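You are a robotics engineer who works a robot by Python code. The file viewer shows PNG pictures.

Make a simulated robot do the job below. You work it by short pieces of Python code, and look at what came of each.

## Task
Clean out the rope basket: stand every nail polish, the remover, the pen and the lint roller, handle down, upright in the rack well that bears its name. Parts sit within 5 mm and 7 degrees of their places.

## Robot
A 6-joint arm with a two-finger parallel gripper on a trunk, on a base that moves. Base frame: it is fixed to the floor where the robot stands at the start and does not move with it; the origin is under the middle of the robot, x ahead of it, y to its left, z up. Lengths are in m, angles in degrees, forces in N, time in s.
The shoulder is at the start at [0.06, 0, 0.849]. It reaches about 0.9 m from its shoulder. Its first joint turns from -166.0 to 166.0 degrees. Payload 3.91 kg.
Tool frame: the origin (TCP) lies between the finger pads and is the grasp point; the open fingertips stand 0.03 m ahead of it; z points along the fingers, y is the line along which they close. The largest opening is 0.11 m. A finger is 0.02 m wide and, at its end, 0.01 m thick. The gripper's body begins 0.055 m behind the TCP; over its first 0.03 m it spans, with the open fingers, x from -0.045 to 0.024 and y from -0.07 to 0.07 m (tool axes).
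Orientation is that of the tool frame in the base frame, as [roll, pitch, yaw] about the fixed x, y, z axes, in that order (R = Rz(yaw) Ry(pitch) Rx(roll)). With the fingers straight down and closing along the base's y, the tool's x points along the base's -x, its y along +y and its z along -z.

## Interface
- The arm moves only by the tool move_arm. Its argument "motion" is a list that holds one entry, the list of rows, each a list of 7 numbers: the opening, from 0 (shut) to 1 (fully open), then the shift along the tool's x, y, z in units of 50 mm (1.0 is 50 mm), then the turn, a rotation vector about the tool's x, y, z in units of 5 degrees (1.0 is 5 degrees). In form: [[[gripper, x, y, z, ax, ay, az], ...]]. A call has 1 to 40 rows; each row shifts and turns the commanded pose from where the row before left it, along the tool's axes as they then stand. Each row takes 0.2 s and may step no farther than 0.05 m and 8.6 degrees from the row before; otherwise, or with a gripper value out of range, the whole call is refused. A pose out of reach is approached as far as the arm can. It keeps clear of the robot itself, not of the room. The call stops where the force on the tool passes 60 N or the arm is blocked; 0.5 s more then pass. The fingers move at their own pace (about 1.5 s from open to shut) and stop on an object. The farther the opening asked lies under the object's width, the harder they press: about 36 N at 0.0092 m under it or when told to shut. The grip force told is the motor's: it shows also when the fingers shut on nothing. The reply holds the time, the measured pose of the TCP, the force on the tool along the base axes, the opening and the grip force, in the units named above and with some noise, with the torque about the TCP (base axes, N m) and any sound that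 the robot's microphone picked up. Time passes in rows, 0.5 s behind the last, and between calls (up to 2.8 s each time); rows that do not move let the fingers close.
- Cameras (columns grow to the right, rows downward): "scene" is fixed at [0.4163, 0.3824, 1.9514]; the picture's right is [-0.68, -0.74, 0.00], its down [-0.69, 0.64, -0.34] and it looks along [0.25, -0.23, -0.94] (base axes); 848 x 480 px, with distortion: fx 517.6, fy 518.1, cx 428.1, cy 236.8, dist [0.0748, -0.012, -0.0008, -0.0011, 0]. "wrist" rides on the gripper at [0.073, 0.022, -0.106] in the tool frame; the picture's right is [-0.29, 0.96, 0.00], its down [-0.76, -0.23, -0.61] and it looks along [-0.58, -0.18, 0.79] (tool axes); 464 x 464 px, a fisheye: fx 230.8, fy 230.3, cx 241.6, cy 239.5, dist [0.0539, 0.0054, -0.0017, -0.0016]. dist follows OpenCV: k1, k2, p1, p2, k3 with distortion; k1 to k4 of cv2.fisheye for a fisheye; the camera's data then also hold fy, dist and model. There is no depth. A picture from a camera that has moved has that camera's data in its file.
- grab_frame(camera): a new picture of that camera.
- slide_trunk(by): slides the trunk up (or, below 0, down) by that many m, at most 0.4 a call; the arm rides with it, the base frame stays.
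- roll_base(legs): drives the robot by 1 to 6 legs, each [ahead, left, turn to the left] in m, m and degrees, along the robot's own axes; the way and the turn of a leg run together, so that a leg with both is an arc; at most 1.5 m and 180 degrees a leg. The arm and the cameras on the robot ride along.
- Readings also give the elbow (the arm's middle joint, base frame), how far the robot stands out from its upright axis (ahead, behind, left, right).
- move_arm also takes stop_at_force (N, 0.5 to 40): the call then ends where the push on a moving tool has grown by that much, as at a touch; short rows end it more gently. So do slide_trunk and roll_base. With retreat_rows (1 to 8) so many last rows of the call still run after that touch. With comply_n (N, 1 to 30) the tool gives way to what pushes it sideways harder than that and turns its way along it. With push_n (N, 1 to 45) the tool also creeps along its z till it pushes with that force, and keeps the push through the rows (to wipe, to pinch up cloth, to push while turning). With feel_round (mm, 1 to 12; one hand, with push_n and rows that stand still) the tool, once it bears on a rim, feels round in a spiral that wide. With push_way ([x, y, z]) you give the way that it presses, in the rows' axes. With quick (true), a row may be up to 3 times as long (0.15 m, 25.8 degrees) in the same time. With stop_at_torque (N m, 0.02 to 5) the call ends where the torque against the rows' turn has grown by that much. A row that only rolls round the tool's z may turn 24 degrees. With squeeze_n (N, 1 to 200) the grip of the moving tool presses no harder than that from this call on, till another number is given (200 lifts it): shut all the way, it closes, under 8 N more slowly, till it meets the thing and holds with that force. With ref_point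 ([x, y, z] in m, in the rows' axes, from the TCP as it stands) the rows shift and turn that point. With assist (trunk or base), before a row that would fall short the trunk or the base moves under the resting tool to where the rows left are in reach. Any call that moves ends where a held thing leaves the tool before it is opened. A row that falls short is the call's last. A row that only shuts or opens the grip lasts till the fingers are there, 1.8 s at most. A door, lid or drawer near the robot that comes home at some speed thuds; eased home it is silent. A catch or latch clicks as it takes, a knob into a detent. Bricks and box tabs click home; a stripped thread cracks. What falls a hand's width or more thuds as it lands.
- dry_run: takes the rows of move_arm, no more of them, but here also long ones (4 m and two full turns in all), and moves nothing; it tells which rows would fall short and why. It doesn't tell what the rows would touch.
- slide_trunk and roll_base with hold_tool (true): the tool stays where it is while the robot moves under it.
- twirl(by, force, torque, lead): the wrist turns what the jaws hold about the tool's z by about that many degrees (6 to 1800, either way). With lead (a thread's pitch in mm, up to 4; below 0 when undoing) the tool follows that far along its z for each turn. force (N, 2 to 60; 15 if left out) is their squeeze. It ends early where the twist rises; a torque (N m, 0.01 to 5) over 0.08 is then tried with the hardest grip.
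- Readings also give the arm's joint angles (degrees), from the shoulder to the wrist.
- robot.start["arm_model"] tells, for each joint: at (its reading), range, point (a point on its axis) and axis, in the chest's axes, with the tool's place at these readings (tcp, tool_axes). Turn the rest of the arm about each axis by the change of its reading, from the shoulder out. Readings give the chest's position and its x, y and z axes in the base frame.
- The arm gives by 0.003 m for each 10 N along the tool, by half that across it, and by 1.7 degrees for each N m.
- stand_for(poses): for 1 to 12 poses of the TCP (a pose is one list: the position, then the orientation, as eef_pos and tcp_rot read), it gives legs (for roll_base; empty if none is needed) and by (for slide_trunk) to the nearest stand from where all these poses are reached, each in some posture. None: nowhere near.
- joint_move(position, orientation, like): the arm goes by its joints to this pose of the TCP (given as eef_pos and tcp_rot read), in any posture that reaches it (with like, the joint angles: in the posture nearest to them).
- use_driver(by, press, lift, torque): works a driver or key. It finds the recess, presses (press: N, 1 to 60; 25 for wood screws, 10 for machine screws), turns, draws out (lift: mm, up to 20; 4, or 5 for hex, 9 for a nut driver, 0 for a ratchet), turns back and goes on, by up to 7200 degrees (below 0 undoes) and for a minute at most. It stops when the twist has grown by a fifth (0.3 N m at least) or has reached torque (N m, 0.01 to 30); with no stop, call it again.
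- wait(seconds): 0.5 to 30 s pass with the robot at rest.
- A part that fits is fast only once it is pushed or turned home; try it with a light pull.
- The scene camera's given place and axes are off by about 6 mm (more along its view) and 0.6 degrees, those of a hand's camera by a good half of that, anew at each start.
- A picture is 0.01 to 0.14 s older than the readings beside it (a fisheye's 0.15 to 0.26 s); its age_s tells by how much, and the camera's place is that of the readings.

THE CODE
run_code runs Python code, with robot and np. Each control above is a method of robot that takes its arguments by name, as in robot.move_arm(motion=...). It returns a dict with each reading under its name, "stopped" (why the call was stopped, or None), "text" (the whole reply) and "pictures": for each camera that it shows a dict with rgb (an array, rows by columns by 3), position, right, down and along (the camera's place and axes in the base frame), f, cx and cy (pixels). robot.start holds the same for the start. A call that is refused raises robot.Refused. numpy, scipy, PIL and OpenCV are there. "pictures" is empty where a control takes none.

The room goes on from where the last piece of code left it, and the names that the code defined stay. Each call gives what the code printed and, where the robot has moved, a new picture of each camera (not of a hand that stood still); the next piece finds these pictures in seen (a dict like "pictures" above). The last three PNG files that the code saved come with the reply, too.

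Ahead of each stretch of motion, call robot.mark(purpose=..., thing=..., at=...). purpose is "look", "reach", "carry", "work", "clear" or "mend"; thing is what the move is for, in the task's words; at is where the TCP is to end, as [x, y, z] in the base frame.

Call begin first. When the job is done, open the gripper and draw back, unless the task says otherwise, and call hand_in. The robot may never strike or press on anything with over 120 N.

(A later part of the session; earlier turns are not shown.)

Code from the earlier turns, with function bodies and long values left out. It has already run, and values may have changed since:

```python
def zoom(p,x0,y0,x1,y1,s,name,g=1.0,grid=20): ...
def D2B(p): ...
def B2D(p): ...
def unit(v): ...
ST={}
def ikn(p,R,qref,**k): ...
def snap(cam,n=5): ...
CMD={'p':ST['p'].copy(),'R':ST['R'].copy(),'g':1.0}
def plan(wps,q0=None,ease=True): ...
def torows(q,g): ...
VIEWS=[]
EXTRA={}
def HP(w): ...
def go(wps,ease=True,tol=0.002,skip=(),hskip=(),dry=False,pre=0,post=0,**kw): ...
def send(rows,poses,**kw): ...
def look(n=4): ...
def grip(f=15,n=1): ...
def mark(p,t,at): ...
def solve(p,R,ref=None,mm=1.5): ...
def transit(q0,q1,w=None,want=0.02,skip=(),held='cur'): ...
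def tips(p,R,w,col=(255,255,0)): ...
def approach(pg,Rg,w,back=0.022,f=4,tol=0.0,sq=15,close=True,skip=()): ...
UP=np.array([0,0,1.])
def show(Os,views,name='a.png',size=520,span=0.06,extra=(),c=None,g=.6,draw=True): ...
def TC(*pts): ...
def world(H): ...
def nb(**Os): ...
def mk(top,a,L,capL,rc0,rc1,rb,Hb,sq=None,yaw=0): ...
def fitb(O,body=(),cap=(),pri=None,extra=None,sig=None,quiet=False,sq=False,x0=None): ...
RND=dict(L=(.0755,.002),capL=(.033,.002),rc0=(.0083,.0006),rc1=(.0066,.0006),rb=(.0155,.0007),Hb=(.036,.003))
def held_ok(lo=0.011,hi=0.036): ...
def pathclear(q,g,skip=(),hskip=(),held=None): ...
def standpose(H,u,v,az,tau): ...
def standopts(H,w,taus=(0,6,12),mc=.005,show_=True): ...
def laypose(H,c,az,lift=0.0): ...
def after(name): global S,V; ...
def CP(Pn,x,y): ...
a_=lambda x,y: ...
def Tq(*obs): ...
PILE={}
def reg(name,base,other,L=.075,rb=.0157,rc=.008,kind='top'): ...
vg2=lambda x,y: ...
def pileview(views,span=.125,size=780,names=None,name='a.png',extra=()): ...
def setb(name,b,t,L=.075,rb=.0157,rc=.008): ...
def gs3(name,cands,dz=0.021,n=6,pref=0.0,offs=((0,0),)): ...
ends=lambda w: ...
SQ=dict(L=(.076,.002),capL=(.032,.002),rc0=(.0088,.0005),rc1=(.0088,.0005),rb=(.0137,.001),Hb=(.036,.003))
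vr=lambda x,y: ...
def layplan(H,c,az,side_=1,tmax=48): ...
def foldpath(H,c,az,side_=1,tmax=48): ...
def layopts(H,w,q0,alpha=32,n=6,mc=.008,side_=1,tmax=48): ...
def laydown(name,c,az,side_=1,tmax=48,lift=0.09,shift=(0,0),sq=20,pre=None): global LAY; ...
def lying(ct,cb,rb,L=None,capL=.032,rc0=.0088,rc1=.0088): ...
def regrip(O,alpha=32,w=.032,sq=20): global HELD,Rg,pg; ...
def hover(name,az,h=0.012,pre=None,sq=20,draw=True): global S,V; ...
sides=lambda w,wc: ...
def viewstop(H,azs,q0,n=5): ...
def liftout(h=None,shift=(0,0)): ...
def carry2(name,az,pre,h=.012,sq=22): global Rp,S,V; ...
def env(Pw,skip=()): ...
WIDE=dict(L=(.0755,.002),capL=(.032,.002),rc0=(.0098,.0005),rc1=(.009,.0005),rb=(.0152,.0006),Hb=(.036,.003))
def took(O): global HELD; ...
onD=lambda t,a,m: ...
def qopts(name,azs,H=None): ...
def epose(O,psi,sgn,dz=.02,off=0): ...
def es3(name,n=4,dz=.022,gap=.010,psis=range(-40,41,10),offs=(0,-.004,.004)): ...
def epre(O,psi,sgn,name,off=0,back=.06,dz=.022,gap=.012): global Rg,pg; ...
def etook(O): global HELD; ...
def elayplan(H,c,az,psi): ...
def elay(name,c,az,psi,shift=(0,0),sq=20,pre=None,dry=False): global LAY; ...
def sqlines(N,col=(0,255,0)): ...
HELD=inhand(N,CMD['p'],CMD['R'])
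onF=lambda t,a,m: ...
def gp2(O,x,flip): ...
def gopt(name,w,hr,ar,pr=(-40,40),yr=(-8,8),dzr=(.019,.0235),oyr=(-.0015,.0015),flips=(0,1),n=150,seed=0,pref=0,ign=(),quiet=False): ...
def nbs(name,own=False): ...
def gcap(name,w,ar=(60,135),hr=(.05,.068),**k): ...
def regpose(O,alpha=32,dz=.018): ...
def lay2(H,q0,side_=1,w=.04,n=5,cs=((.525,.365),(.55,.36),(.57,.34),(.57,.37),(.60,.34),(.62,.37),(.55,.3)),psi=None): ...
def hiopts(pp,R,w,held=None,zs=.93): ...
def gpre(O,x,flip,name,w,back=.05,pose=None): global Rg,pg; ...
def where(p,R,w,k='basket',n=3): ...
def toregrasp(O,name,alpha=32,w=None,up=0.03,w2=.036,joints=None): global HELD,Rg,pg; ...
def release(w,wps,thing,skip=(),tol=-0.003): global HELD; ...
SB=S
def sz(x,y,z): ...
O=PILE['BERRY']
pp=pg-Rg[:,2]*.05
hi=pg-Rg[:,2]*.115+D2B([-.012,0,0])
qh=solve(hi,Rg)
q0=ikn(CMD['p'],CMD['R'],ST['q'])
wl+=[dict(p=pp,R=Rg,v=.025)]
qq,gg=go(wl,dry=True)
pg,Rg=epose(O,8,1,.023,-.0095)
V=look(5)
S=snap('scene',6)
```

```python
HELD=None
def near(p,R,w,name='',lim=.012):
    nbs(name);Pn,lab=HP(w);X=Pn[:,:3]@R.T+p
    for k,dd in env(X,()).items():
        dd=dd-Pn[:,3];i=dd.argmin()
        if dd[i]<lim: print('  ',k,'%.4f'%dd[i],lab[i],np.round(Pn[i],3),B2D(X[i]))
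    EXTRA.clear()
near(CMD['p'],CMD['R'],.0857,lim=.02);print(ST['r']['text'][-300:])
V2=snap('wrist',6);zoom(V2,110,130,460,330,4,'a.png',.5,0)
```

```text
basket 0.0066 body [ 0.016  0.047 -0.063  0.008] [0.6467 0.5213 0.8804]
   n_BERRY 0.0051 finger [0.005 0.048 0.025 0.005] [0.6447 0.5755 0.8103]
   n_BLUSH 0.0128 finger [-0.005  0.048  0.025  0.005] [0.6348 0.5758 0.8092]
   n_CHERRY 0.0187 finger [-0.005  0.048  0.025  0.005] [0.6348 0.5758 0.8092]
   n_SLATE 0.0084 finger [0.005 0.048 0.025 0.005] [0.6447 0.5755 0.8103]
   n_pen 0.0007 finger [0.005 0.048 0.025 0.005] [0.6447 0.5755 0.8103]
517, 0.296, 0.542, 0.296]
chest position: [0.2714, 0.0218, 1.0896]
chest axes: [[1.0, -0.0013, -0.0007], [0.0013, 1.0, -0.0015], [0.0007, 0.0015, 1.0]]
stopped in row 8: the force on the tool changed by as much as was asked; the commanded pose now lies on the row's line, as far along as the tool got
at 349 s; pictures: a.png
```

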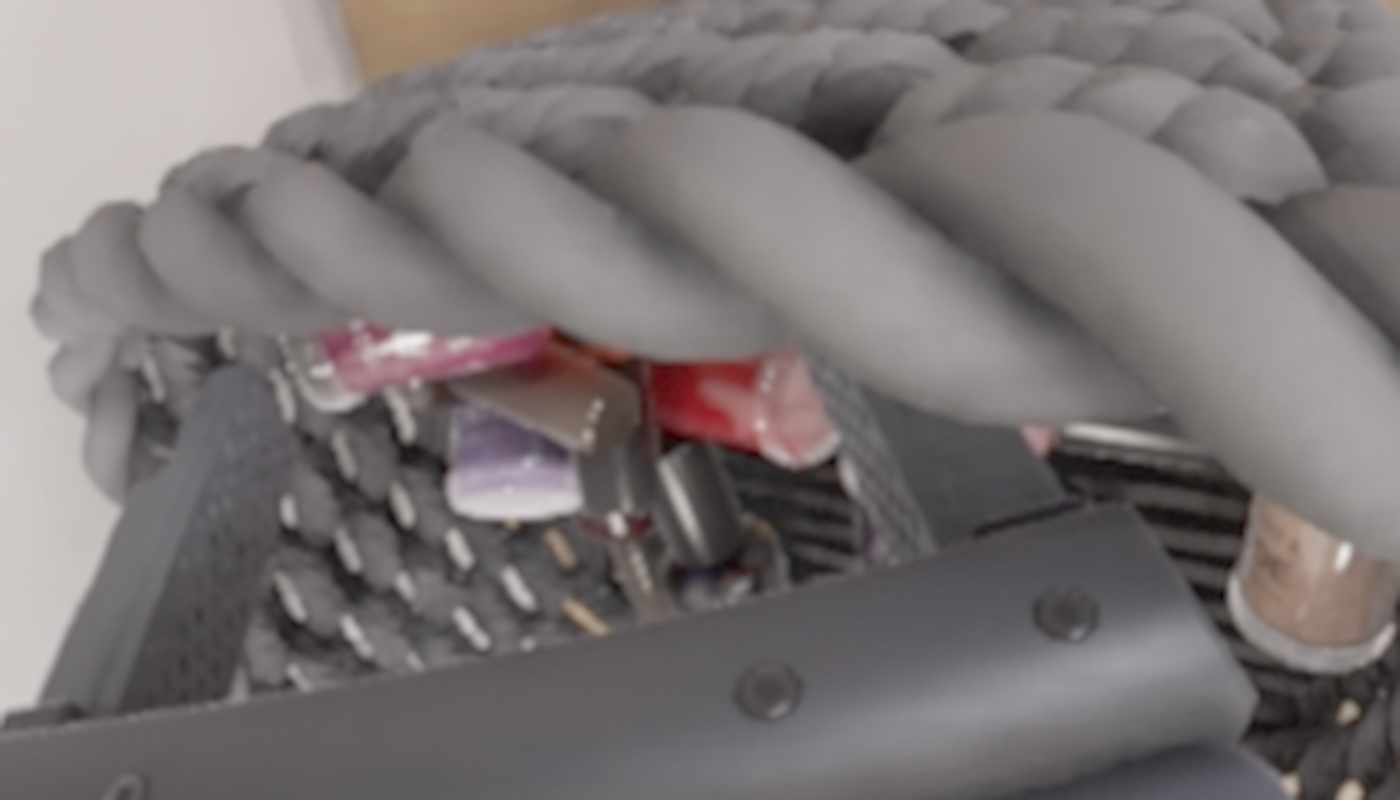

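```python
Rg=CMD['R'].copy();p1=CMD['p']+Rg@np.array([-.0025,-.0013,0]);pg=p1+Rg[:,2]*.0085
near(p1,Rg,.082);print();near(pg,Rg,.082)
r=go([dict(p=p1,g=.082/.11,v=.003,b=0),dict(p=pg,v=.004)],tol=-.002,stop_at_force=4);left=(pg-CMD['p'])@Rg[:,2];print(left)
if left<.003: grip(20);print(etook(O),HELD['b'])
V=look(5);S=snap('scene',6);show([O],[V,S],size=700,span=.06,extra=tips(CMD['p'],CMD['R'],ST['w']))
```

```text
basket 0.0092 body [ 0.016  0.047 -0.063  0.008] [0.6442 0.5224 0.881 ]
   n_BERRY 0.0020 finger [0.005 0.046 0.025 0.005] [0.642  0.5782 0.812 ]
   n_SLATE 0.0101 finger [0.005 0.046 0.025 0.005] [0.642  0.5782 0.812 ]
   n_pen 0.0042 finger [0.005 0.046 0.025 0.005] [0.642  0.5782 0.812 ]

   basket 0.0079 body [ 0.016  0.047 -0.063  0.008] [0.645  0.5277 0.8744]
   n_BERRY 0.0017 finger [0.005 0.046 0.025 0.005] [0.6429 0.5834 0.8054]
   n_BLUSH 0.0101 finger [-0.005  0.046  0.025  0.005] [0.633  0.5837 0.8043]
   n_CHERRY 0.0116 finger [-0.005  0.046  0.025  0.005] [0.633  0.5837 0.8043]
   n_SLATE 0.0050 finger [0.005 0.046 0.025 0.005] [0.6429 0.5834 0.8054]
   n_pen 0.0016 finger [0.005 0.046 0.025 0.005] [0.6429 0.5834 0.8054]
  rows 5 clear 0.0068 basket body row 1 jmargin 9
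t351 D[0.6338 0.6026 0.854 ] err[ 0.5 -1.5  1.2] w0.0822 gf0 F[-0.2, -0.4, 0.6] T[0.01, 0.02, 0.0] q[-46  61  78  74  17 165]
0.0006111184263425558
t356 D[0.6343 0.6032 0.8574] err[ 0.9 -0.5  4.2] w0.0565 gf17 F[-1.5, 0.6, 5.8] T[0.02, -0.06, 0.01] q[-47  61  78  76  16 164] mean force: [-1.04, -0.62, 5.77]
False [ 0.0098 -0.0377  0.0288]
at 362 s; pictures: scene, wrist, a.png
```

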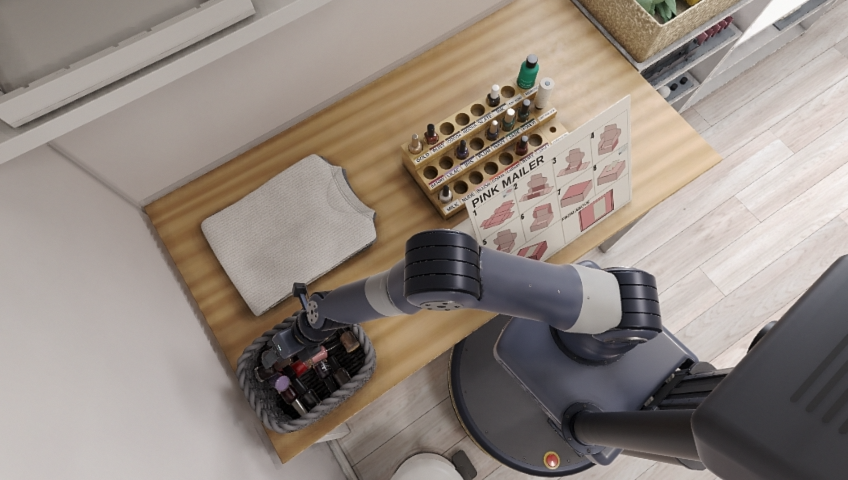

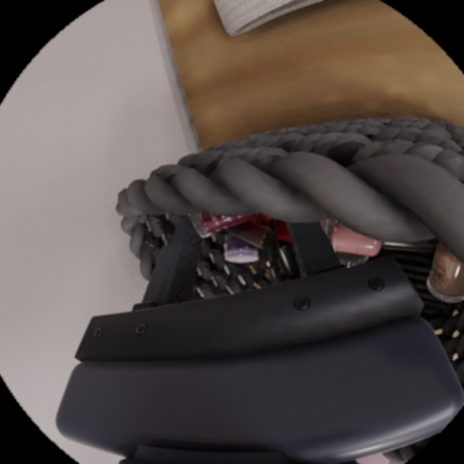

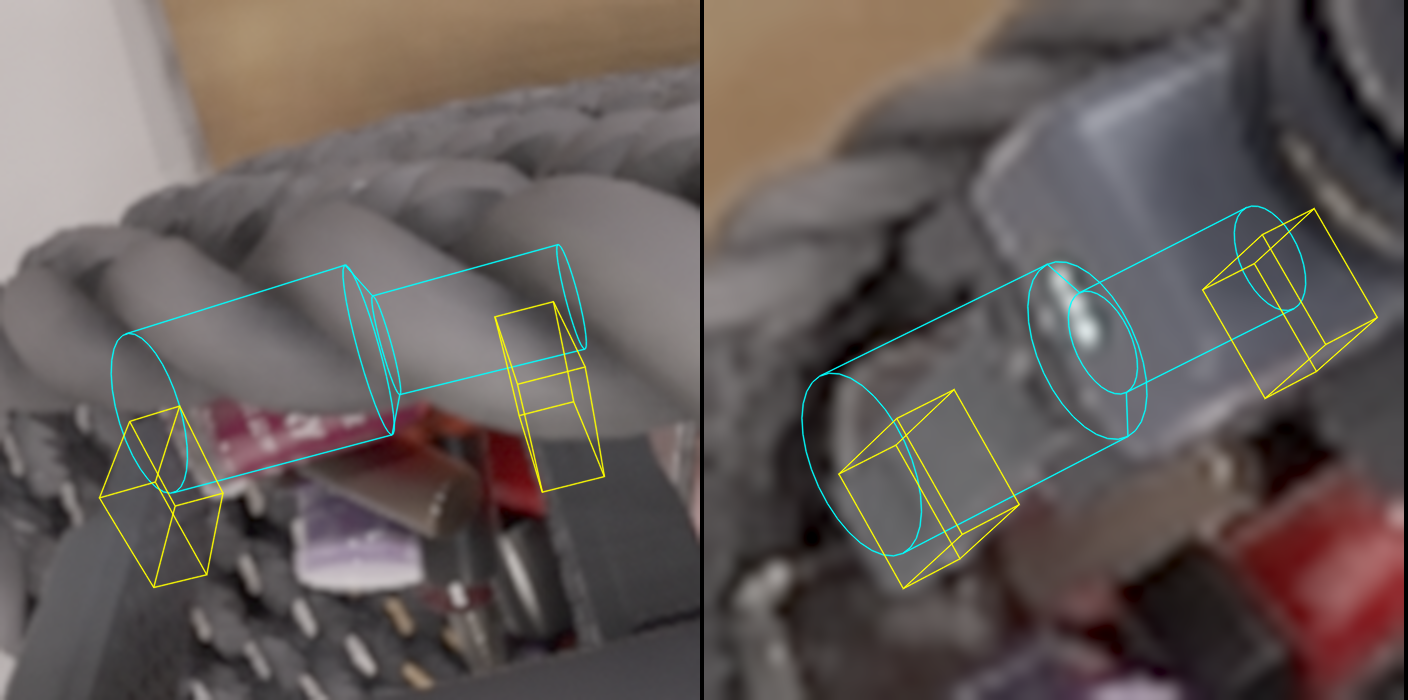

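```python
HELD=None
p=CMD['p'].copy();R=CMD['R'].copy();tgt=p-R[:,2]*.05+D2B([-.03,0,0]);mark('mend','BERRY nail polish',tgt)
CMD['g']=.082/.11
q,gg=plan([dict(p=p-R[:,2]*.025+D2B([-.002,0,0]),v=.012),dict(p=tgt,v=.02)]);print(pathclear(q,gg,()),np.round(q[-1]))
rows,poses=torows(q,gg);r=send([[CMD['g'],0,0,0,0,0,0]]+rows,[(CMD['p'],CMD['R'])]+poses)
V=look(6);S=snap('scene',6);show([O],[V,S],size=800,span=.07,g=.5)
```

```text
(0.007216616757672327, 'basket', 'finger', 1) [-48.  52.  90.  84.  15. 157.]
t366 D[0.5971 0.5731 0.8935] err[-1.8  1.4 -2.7] w0.0818 gf0 F[0.6, -0.6, 0.3] T[0.0, 0.02, -0.02] q[-48  52  90  85  15 156]
at 366 s; pictures: scene, wrist, a.png
```

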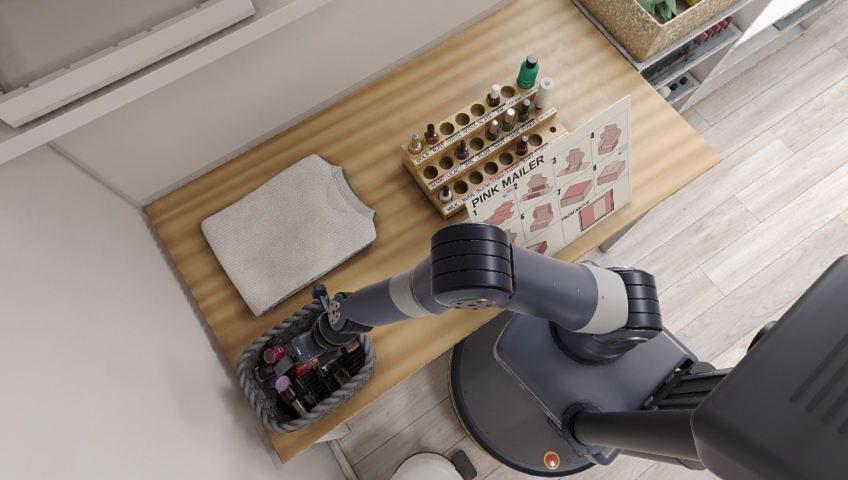

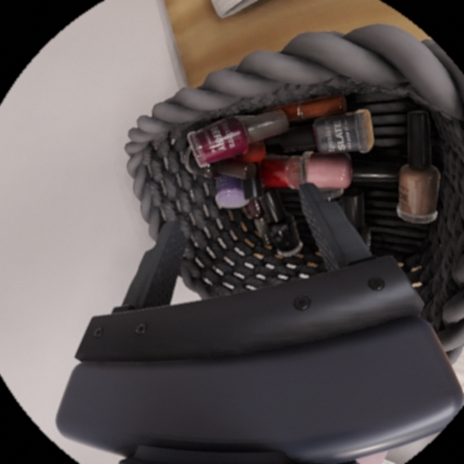

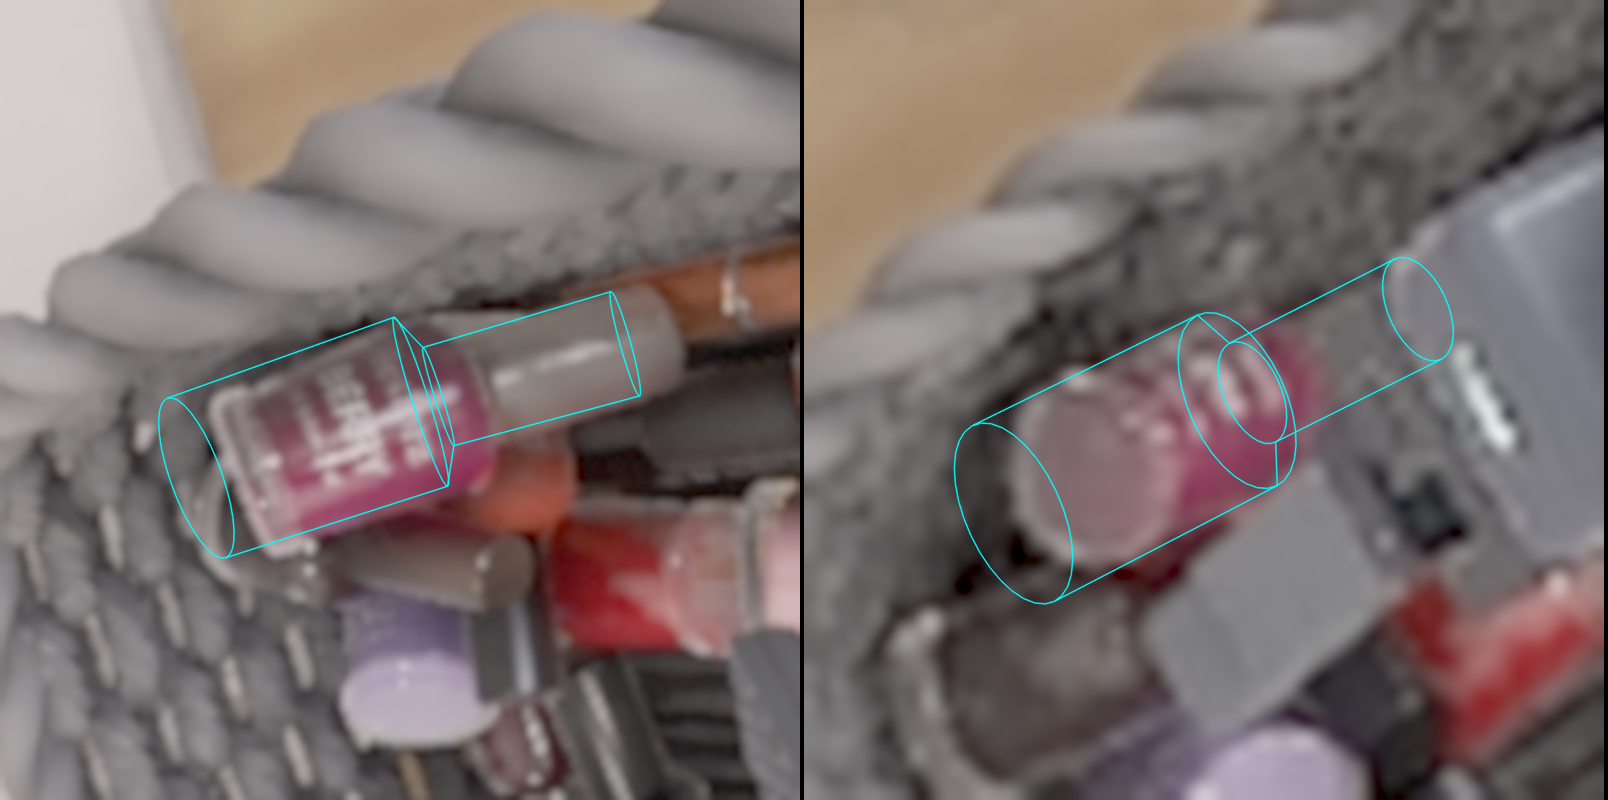

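```python
PILE['BERRY']=fitb(PILE['BERRY'],body=[(212,410),(232,480),(275,552),(300,362),(400,325),(380,522),(470,492),(1012,460),(1060,378),(1090,555),(1040,520),(1230,310),(1250,505)],cap=[(520,315),(630,285),(680,325),(665,385),(540,425)],pri=dict(WIDE,L=(.0755,.001)))
c=D2B([.625,.635,.82]);vs=[V,VIEWS[45],VIEWS[34],SB]
show([PILE['BROWN']],vs,size=480,span=.06,c=c,draw=False,g=.5)
```

```text
top [0.6502 0.5822 0.8051] base [0.6432 0.6381 0.854 ] +- [0.5 1.3 1.6] az/el [-83. -41.] {'L': np.float64(74.6), 'capL': np.float64(32.1), 'rc0': np.float64(9.5), 'rc1': np.float64(8.8), 'rb': np.float64(15.0), 'Hb': np.float64(35.2)} res [ 0.1 -0.6 -0.4 -0.6 -1.   0.5  1.2  1.6  2.4 -2.4 -0.  -0.7 -0.4  0.3 -0.3 -0.4 -0.2 -1.1]
at 366 s; pictures: a.png
```

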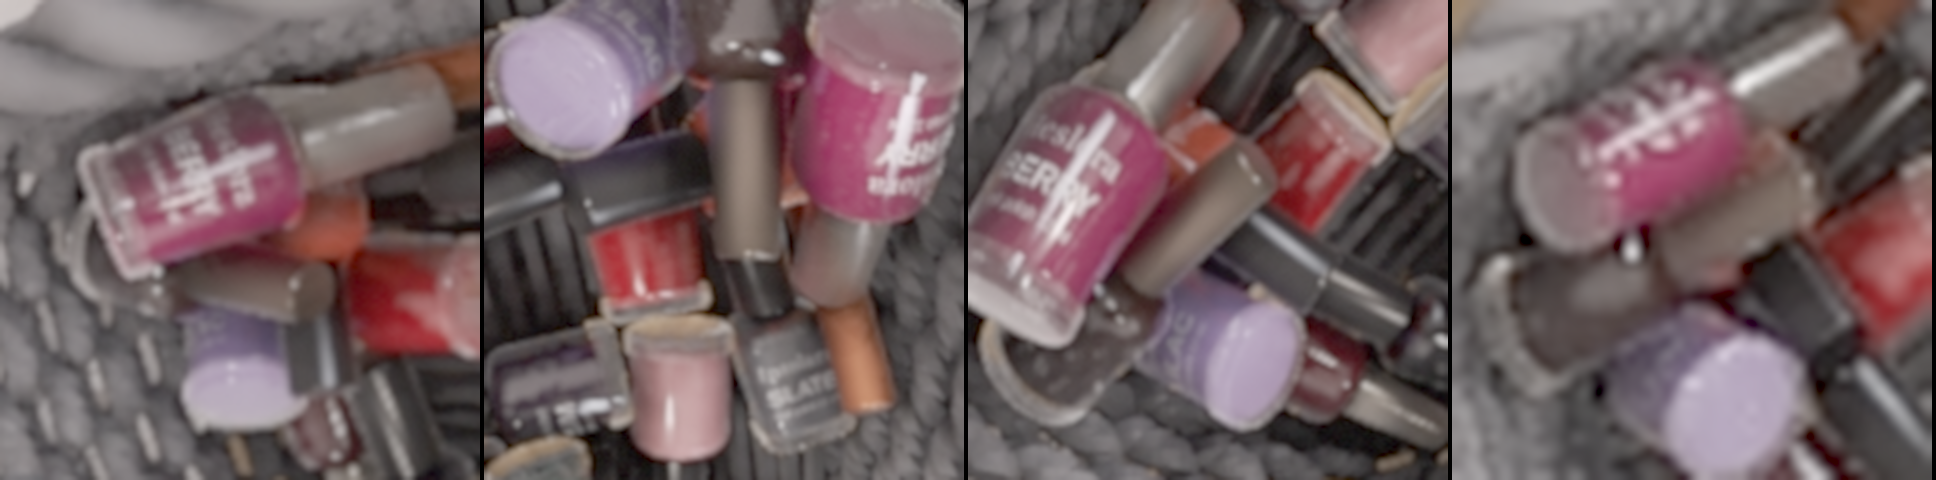

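```python
PILE['BROWN']=fitb(PILE['BROWN'],body=[(66,235),(90,298),(150,318),(700,50),(785,45),(985,330),(1000,395),(1050,425),(1130,370),(1475,275),(1490,340),(1535,398),(1590,368)],cap=[(190,305),(290,322),(335,290),(300,260),(712,100),(718,245),(775,100),(780,245),(750,259),(1125,270),(1235,142),(1278,185),(1170,290),(1655,240),(1780,163),(1815,205),(1690,288)],pri=RND)
PILE['LILAC']=fitb(PILE['LILAC'],body=[(185,330),(183,400),(240,433),(305,400),(493,70),(520,135),(580,160),(660,105),(530,12),(1185,275),(1290,310),(1300,390),(1250,430),(1140,370),(1610,385),(1670,465),(1805,390),(1760,325),(1690,303)],pri=dict(RND,L=(.075,.0005)))
show([PILE[k] for k in('BROWN','LILAC')],vs,size=480,span=.06,c=c,g=.5)
g1=gcap('BROWN',.023,ar=(25,60),hr=(.052,.064),flips=(1,));g2=gcap('BROWN',.023,ar=(60,100),hr=(.052,.064),flips=(1,))
```

```text
top [0.6197 0.6025 0.8403] base [0.6308 0.6766 0.8266] +- [0.4 0.8 1. ] az/el [-99.  10.] {'L': np.float64(76.2), 'capL': np.float64(32.9), 'rc0': np.float64(8.1), 'rc1': np.float64(6.4), 'rb': np.float64(14.7), 'Hb': np.float64(27.8)} res [ 0.1  1.2  1.3  0.6 -0.7  0.  -4.2 -4.  -1.4  2.9 -0.5  1.5 -0.1  2.8  0.9  5.  -1.1 -0.3 -1.7 -0.6 -0.2 -3.3 -0.9  0.8  0.2 -1.8  3.9 -0.5 -1.
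  3.8]
  top [0.6298 0.6737 0.7765] base [0.5885 0.6406 0.8294] +- [0.7 0.6 1. ] az/el [ 39. -45.] {'L': np.float64(74.8), 'capL': np.float64(33.0), 'rc0': np.float64(8.3), 'rc1': np.float64(6.6), 'rb': np.float64(15.4), 'Hb': np.float64(35.4)} res [-0.4  0.3  2.5  1.6 -3.4 -3.  -1.1  3.9  1.1 -2.4  0.2  1.8 -1.  -4.2  0.   3.6 -0.5  0.1  0.5]
BROWN f1 h0.064 a45 phi40 yaw-2 dz0.0235 oy-0.0005 -> -5.4 n_BERRY finger [[-60, 62, 86, -126, 22, -94], [-60, 62, 86, 54, -22, 86]] -0.005 n_BERRY
BROWN f1 h0.064 a60 phi40 yaw6 dz0.0235 oy-0.0015 -> -6.1 n_BERRY finger [[-64, 63, 77, -75, 30, -134], [-64, 63, 77, 105, -30, 46]] -0.006 n_BERRY
at 366 s; pictures: a.png
```

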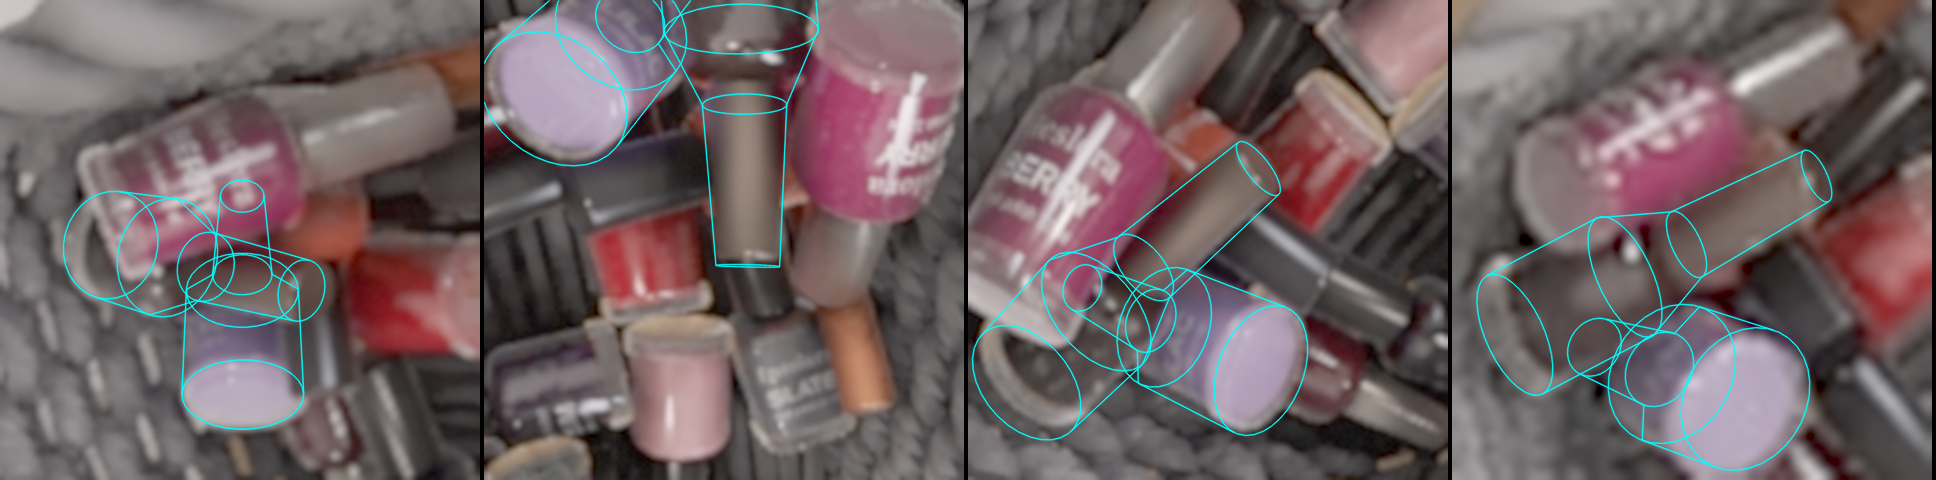

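```python
c=D2B([.615,.635,.82]);vs=[V,VIEWS[45],SB]
show([PILE['BROWN']],vs,size=640,span=.055,c=c,draw=False,g=.5)
```

```text
at 366 s; pictures: a.png
```

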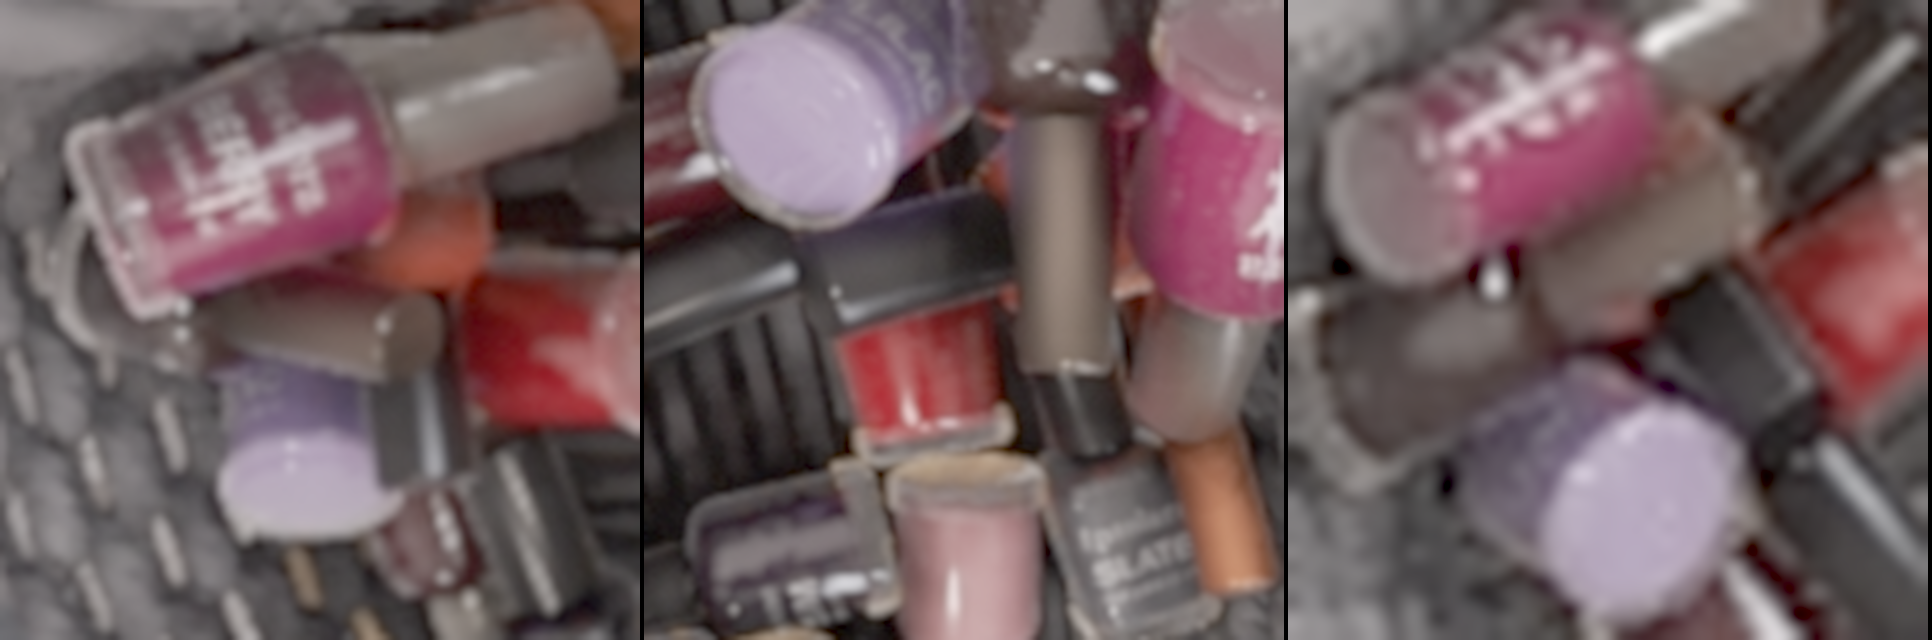

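```python
tC=TC((425,480),(818,285),(1780,410));tB=TC((410,336),(1066,368),(1733,195));bL=TC((305,488),(795,125),(1640,505));nB=TC((205,320),(1060,110),(1550,290));nC=TC((415,340),(1005,240),(1690,305))
PILE['BROWN']=fitb(mk(tB,unit(tB-nB),.076,.033,.008,.0066,.0155,.036),body=[(28,245),(55,320),(105,365),(170,380),(1290,300),(1305,400),(1355,490),(1440,460),(990,90),(1130,80)],cap=[(230,350),(375,382),(440,340),(400,292),(1012,150),(1020,350),(1105,150),(1112,350),(1066,373),(1530,250),(1700,155),(1755,215),(1590,335)],pri=RND)
PILE['LILAC']=fitb(PILE['LILAC'],body=[(222,400),(218,500),(300,545),(690,100),(730,195),(825,228),(975,120),(755,20),(1455,480),(1550,590),(1745,470),(1690,395),(1600,358)],pri=dict(RND,L=(.075,.0005),rb=(.0153,.0003)),extra=lambda t,a,m:np.r_[(t-a*m['L']-bL)/.001,(t[2]-.775)/.003])
PILE['CORAL']=mk(tC,unit(tC-nC),.075,.032,.0088,.0088,.0155,.036);print(B2D(PILE['CORAL']['b']))
show([PILE[k] for k in('BROWN','LILAC','CORAL')],vs,size=640,span=.055,c=c,g=.5)
```

```text
tri [0.5894 0.6197 0.8234] [array([-0.9, -0.8]), array([-0.1,  0.5]), array([0.4, 0.2])]
  tri [0.6195 0.6051 0.8374] [array([-3.1, -1.4]), array([-2.4, -1.6]), array([ 1.4, -0.7])]
  tri [0.5893 0.6432 0.8282] [array([-1. , -1.1]), array([-2.4,  0.7]), array([ 0.2, -0.3])]
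  tri [0.6232 0.6387 0.841 ] [array([0.7, 0.5]), array([0.2, 1.4]), array([-0.7,  0.1])]
  tri [0.6143 0.622  0.8185] [array([-4.3, -3.1]), array([-7.2,  1.1]), array([ 0.9, -1.2])]
  top [0.6198 0.6034 0.8403] base [0.6299 0.6754 0.8284] +- [0.6 0.9 1.1] az/el [-98.   9.] {'L': np.float64(73.6), 'capL': np.float64(34.9), 'rc0': np.float64(7.5), 'rc1': np.float64(6.4), 'rb': np.float64(15.9), 'Hb': np.float64(29.2)} res [ 4.1 -1.7  0.5 -0.8  1.4 -2.7  0.1  0.   0.7 -1.2  0.9  1.2  5.7 -0.5 -2.3 -0.8 -2.9  0.  -1.1  0.2  0.5 -1.5  2.9]
  top [0.6334 0.6692 0.7759] base [0.5886 0.642  0.8296] +- [0.6 0.4 0.9] az/el [ 31. -46.] {'L': np.float64(75.0), 'capL': np.float64(33.0), 'rc0': np.float64(8.3), 'rc1': np.float64(6.6), 'rb': np.float64(15.5), 'Hb': np.float64(37.9)} res [-0.9  0.7  4.3 -0.9 -0.  -0.2  2.2 -0.5  0.5  3.4  0.7  0.5 -1.5]
[0.6627 0.6266 0.809 ]
at 366 s; pictures: a.png
```

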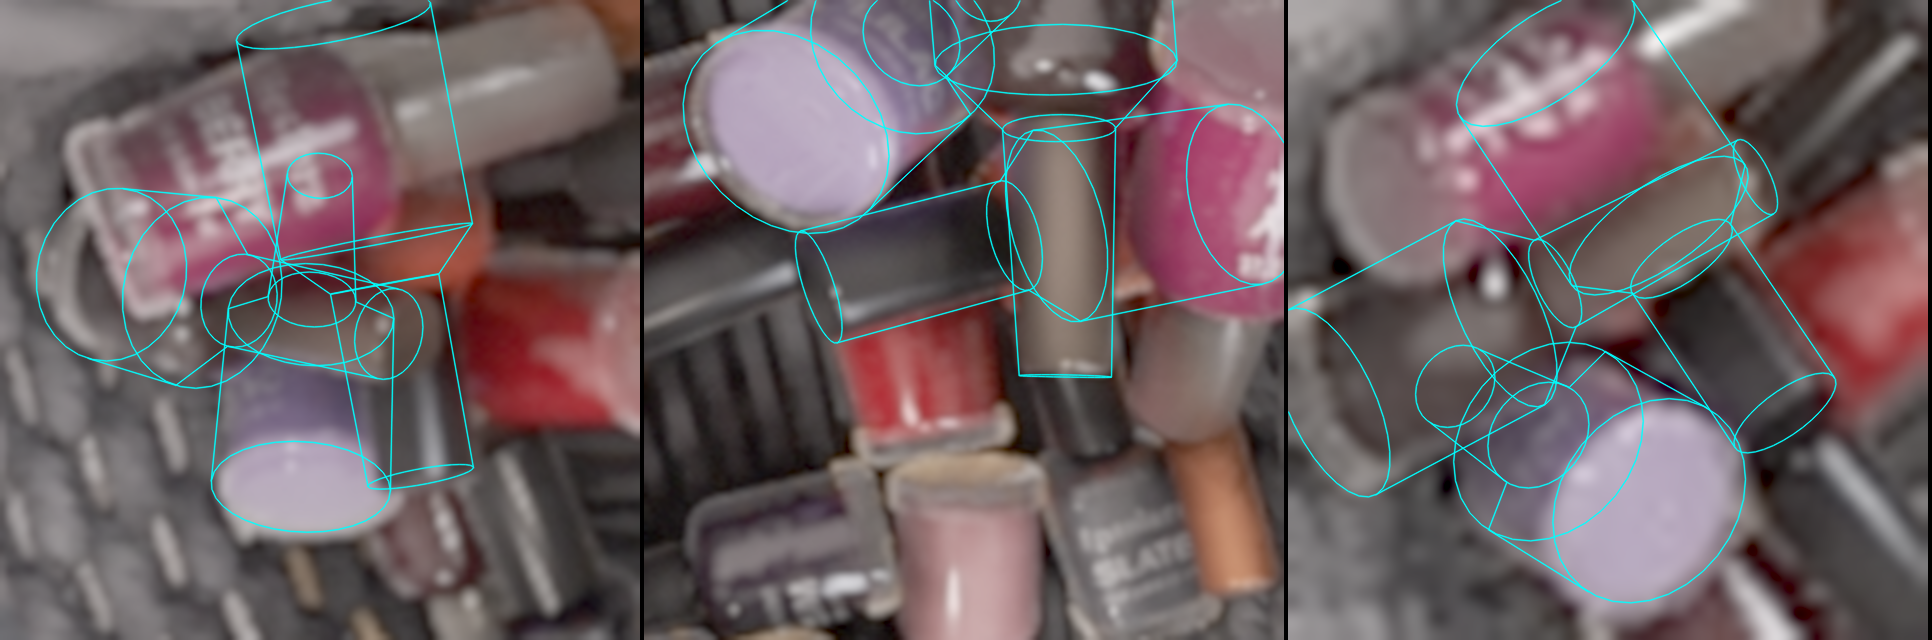

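```python
PILE['CORAL']=mk(tC,unit(tC-D2B([.6595,.627,.797])),.075,.032,.0088,.0088,.0155,.036)
PILE['BROWN']=mk(D2B([.6195,.604,.8385]),unit(D2B([.6195,.604,.8385])-D2B([.6295,.677,.827])),.075,.033,.008,.0065,.0152,.036)
for ar in((35,55),(55,80),(80,110)): g1=gcap('BROWN',.021,ar=ar,hr=(.06,.072),pr=(-10,50),yr=(-12,12))
g2=gopt('LILAC',.038,(.004,.014),(110,175),pr=(-100,100),yr=(-15,15),n=300)
```

```text
BROWN f0 h0.072 a55 phi34 yaw-12 dz0.0235 oy0.0015 -> -1.2 n_BERRY finger [[-60, 60, 82, -86, 19, 41], [-60, 60, 82, 94, -19, -139]] -0.001 n_BERRY
BROWN f1 h0.072 a47 phi39 yaw-5 dz0.0235 oy0.0006 -> -0.5 n_BERRY finger [[-59, 61, 88, -130, 22, -94], [-59, 61, 88, 50, -22, 86]] -0.001 n_BERRY
BROWN f0 h0.072 a67 phi39 yaw9 dz0.0235 oy0.0001 -> -1.4 n_BERRY finger [[-64, 63, 74, -64, 36, 39], [-64, 63, 74, 116, -36, -141]] -0.001 n_BERRY
BROWN f1 h0.072 a55 phi38 yaw-0 dz0.0235 oy-0.0014 -> -0.8 n_BERRY finger [[-62, 61, 83, -94, 23, -121], [-62, 61, 83, 86, -23, 59]] -0.001 n_BERRY
BROWN f0 h0.072 a83 phi39 yaw12 dz0.0235 oy-0.0000 -> -1.3 n_BERRY finger [[-66, 69, 58, -48, 57, 27], [-66, 69, 58, 132, -57, -153]] -0.001 n_BERRY
BROWN f1 h0.072 a93 phi36 yaw12 dz0.0234 oy-0.0006 -> -1.9 n_BERRY finger [[-66, 75, 45, -40, 72, -161], [-66, 75, 45, 140, -72, 19]] -0.002 n_BERRY
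LILAC f0 h0.004 a149 phi73 yaw4 dz0.0194 oy-0.0005 -> -0.8 n_CORAL finger [[-54, 63, 81, 127, 12, 151], [-54, 63, 81, -53, -12, -29]] -0.001 basket
LILAC f1 h0.007 a163 phi65 yaw6 dz0.0204 oy0.0002 -> -1.2 basket body [[-59, 63, 79, -100, 7, -162], [-59, 63, 79, 80, -7, 18]] -0.001 n_BROWN
at 366 s; pictures: none, as the robot has not moved
```

```python
c=D2B([.61,.53,.785]);vs=[V,SB]
show([PILE[k] for k in('BLUSH','NUDE','SLATE','DARK2','PLUM')],vs,size=900,span=.075,c=c,g=.45,name='b.png')
show([PILE['BLUSH']],vs,size=900,span=.075,c=c,draw=False,g=.45)
```

```text
at 366 s; pictures: b.png, a.png
```

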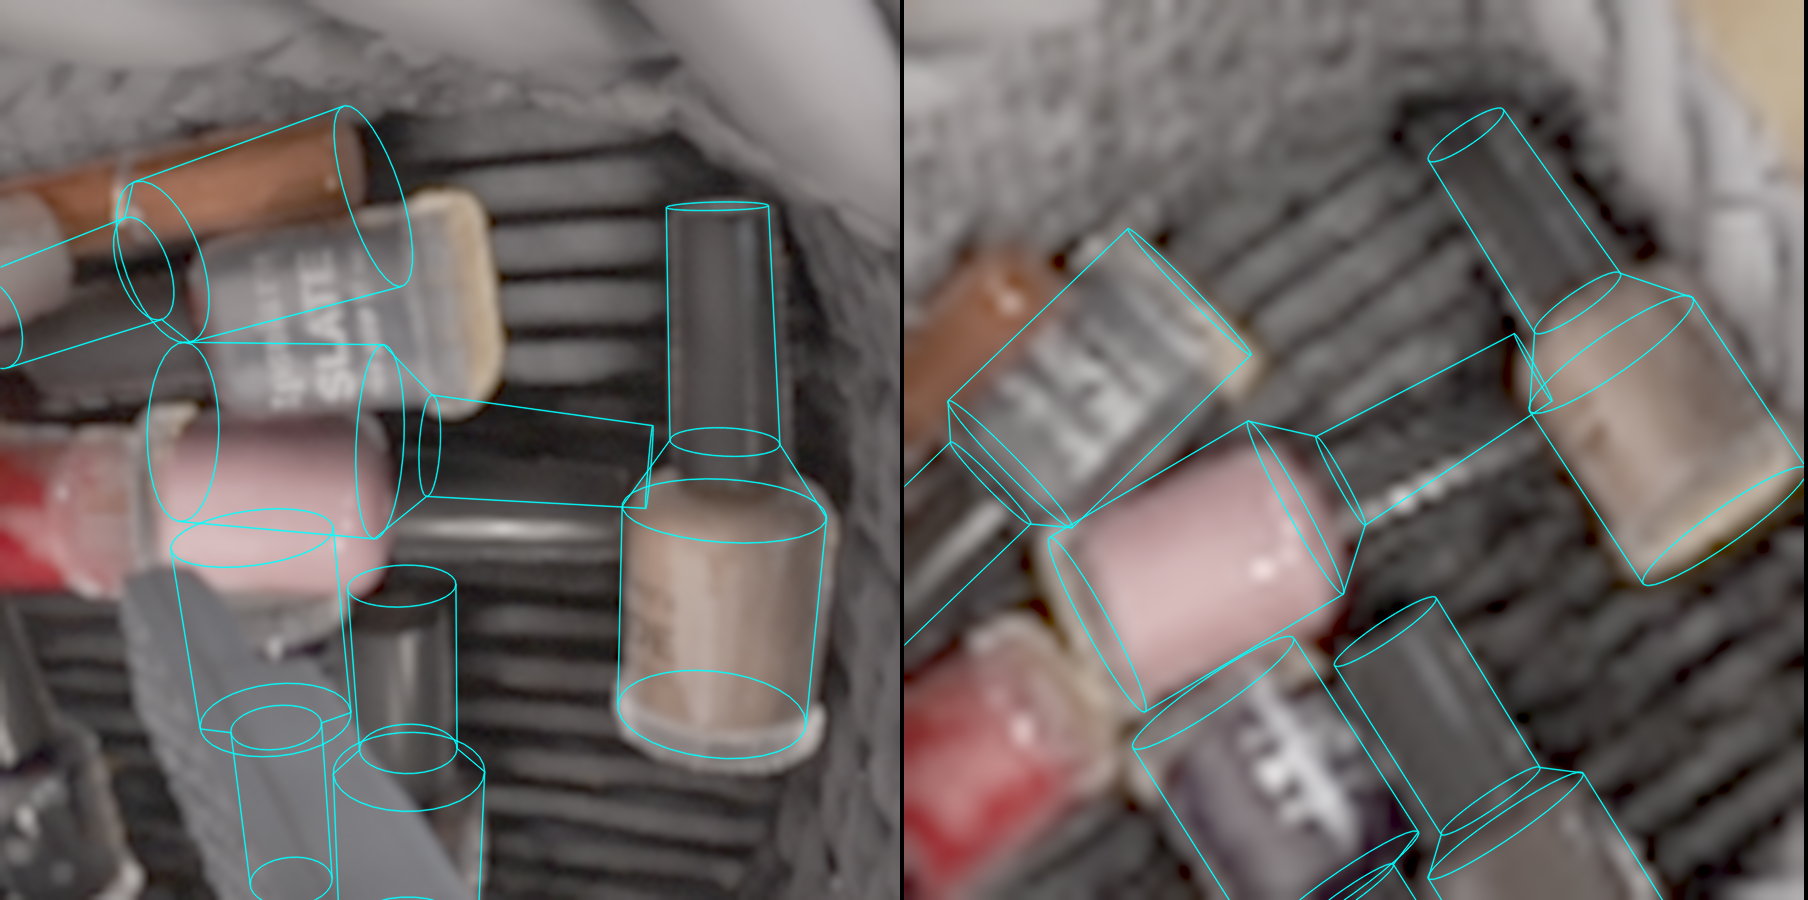

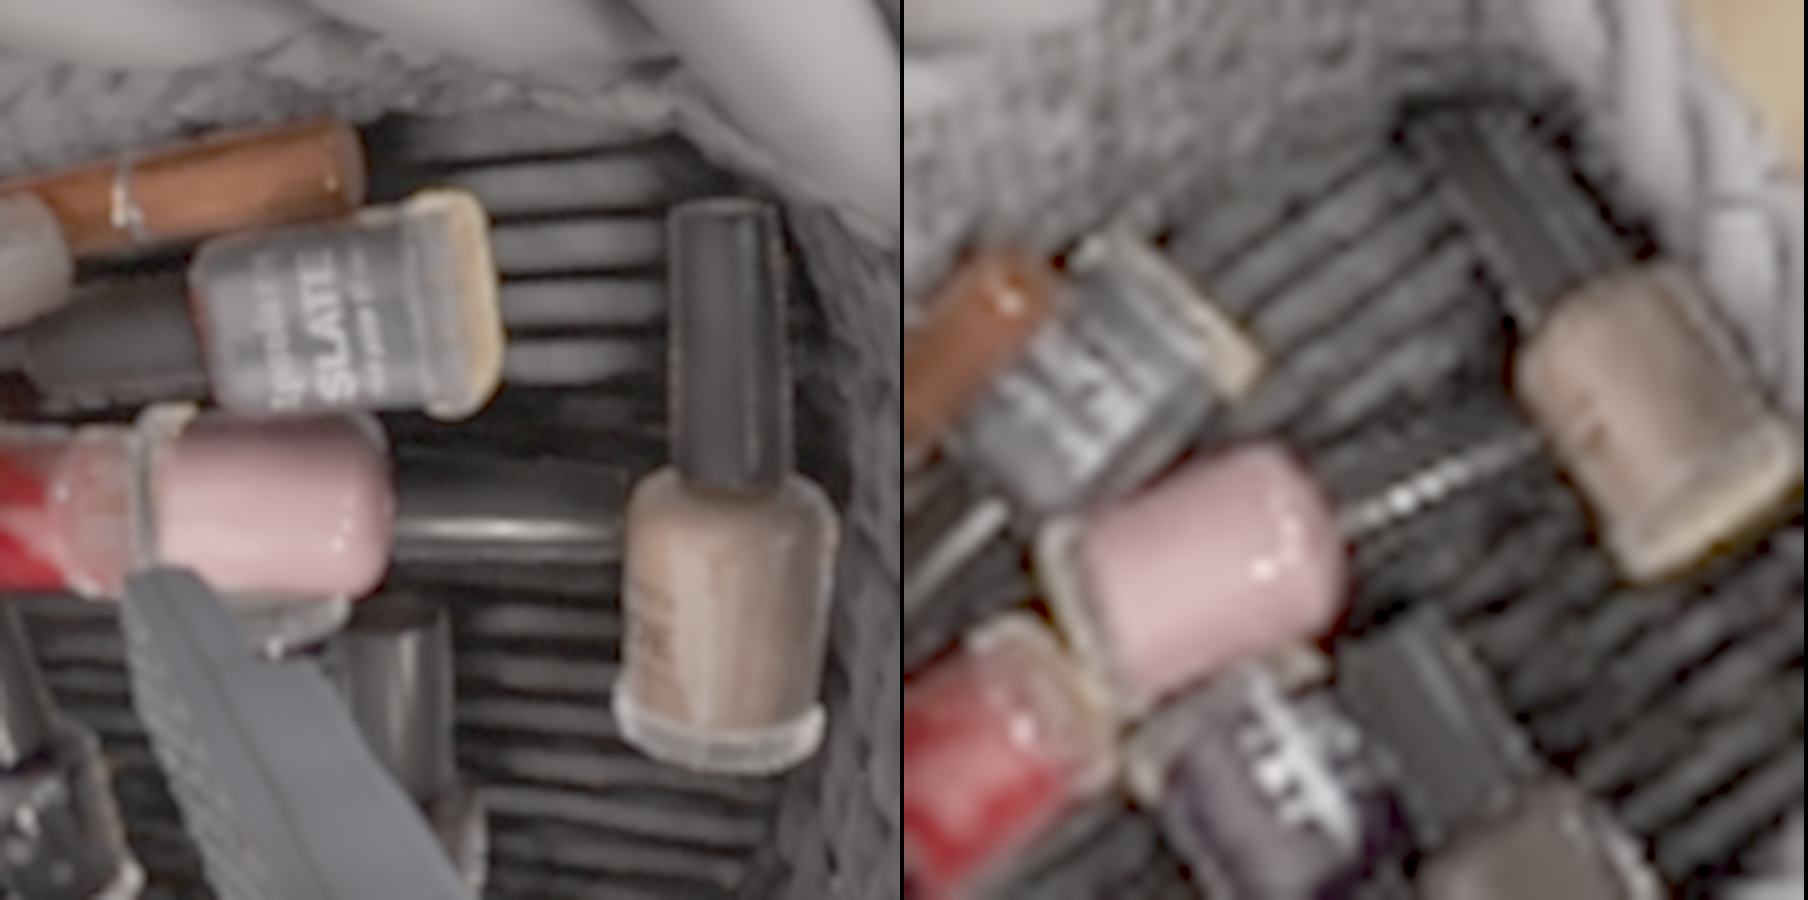

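```python
onF2=lambda t,a,m:np.array([(t[2]-a[2]*(m['L']-.018)-.768-m['rb'])/.0005,a[2]/.01])
PILE['BLUSH']=fitb(PILE['BLUSH'],body=[(130,480),(150,410),(250,415),(340,412),(260,598),(340,598)],cap=[(420,462),(600,468),(420,558),(600,555),(640,510)],pri=dict(RND,L=(.076,.0005)),extra=onF2)
PILE['SLATE']=fitb(PILE['SLATE'],body=[(455,190),(497,260),(503,350),(460,418),(250,228),(380,205),(300,412)],cap=[(100,290),(170,270),(60,408),(170,392)],pri=dict(SQ,L=(.0747,.0005)),extra=onF2,sq=True,x0=UP)
PILE['NUDE']=fitb(PILE['NUDE'],body=[(625,520),(617,700),(720,772),(822,730),(838,530)],cap=[(668,230),(670,440),(720,200),(778,230),(792,440)],pri=dict(RND,L=(.076,.0005)),extra=onF2)
show([PILE[k] for k in('BLUSH','NUDE','SLATE','DARK2','PLUM')],[V,S],size=700,span=.085,c=c,g=.45)
for ar in((55,75),(75,110)): g1=gcap('BLUSH',.023,ar=ar,hr=(.054,.066),yr=(-10,10))
```

```text
top [0.6019 0.5045 0.7842] base [0.6002 0.5813 0.7843] +- [0.6 0.9 0.7] az/el [-89.  -0.] {'L': np.float64(76.8), 'capL': np.float64(33.2), 'rc0': np.float64(8.0), 'rc1': np.float64(6.4), 'rb': np.float64(16.0), 'Hb': np.float64(31.4)} res [ 0.6  3.4 -1.2 -0.2 -0.2 -0.2 -1.4  0.2  0.4 -0.5  3.7]
  top [0.6288 0.5998 0.7828] base [0.6342 0.5252 0.7827] +- [0.7 0.6 0.5] az/el [94.  0.] {'L': np.float64(74.9), 'capL': np.float64(32.0), 'rc0': np.float64(9.4), 'rc1': np.float64(9.5), 'rb': np.float64(14.6), 'Hb': np.float64(36.4)} res [ 0.6  1.2 -0.6  1.9  0.1 -0.5 -2.5 -0.1  1.7  1.5  0.6]
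  top [0.6465 0.49   0.7844] base [0.5701 0.4872 0.7843] +- [0.8 0.4 0.6] az/el [2. 0.] {'L': np.float64(76.5), 'capL': np.float64(33.1), 'rc0': np.float64(8.7), 'rc1': np.float64(7.1), 'rb': np.float64(16.2), 'Hb': np.float64(36.0)} res [-0.9  0.6  1.4  0.4 -0.5  0.5  0.3  1.1  0.4  0.2]
BLUSH f0 h0.056 a75 phi1 yaw-6 dz0.0191 oy0.0014 -> -2.3 n_SLATE finger [[-47, 62, 81, 20, 25, -59], [-47, 62, 81, -160, -25, 121]] -0.002 n_SLATE
BLUSH f1 h0.066 a73 phi5 yaw-1 dz0.0221 oy-0.0012 -> -14.4 basket body [[-47, 60, 87, 21, 18, 124], [-47, 60, 87, -159, -18, -56]] -0.014 basket
BLUSH f0 h0.066 a100 phi12 yaw10 dz0.0209 oy0.0006 -> 2.1 n_SLATE finger [[-57, 67, 69, -20, 50, -2]] 0.002 n_SLATE
BLUSH f1 h0.066 a100 phi15 yaw10 dz0.0205 oy-0.0002 -> 2.2 n_SLATE finger [[-57, 66, 70, 157, -49, 2]] 0.002 n_SLATE
at 366 s; pictures: a.png
```

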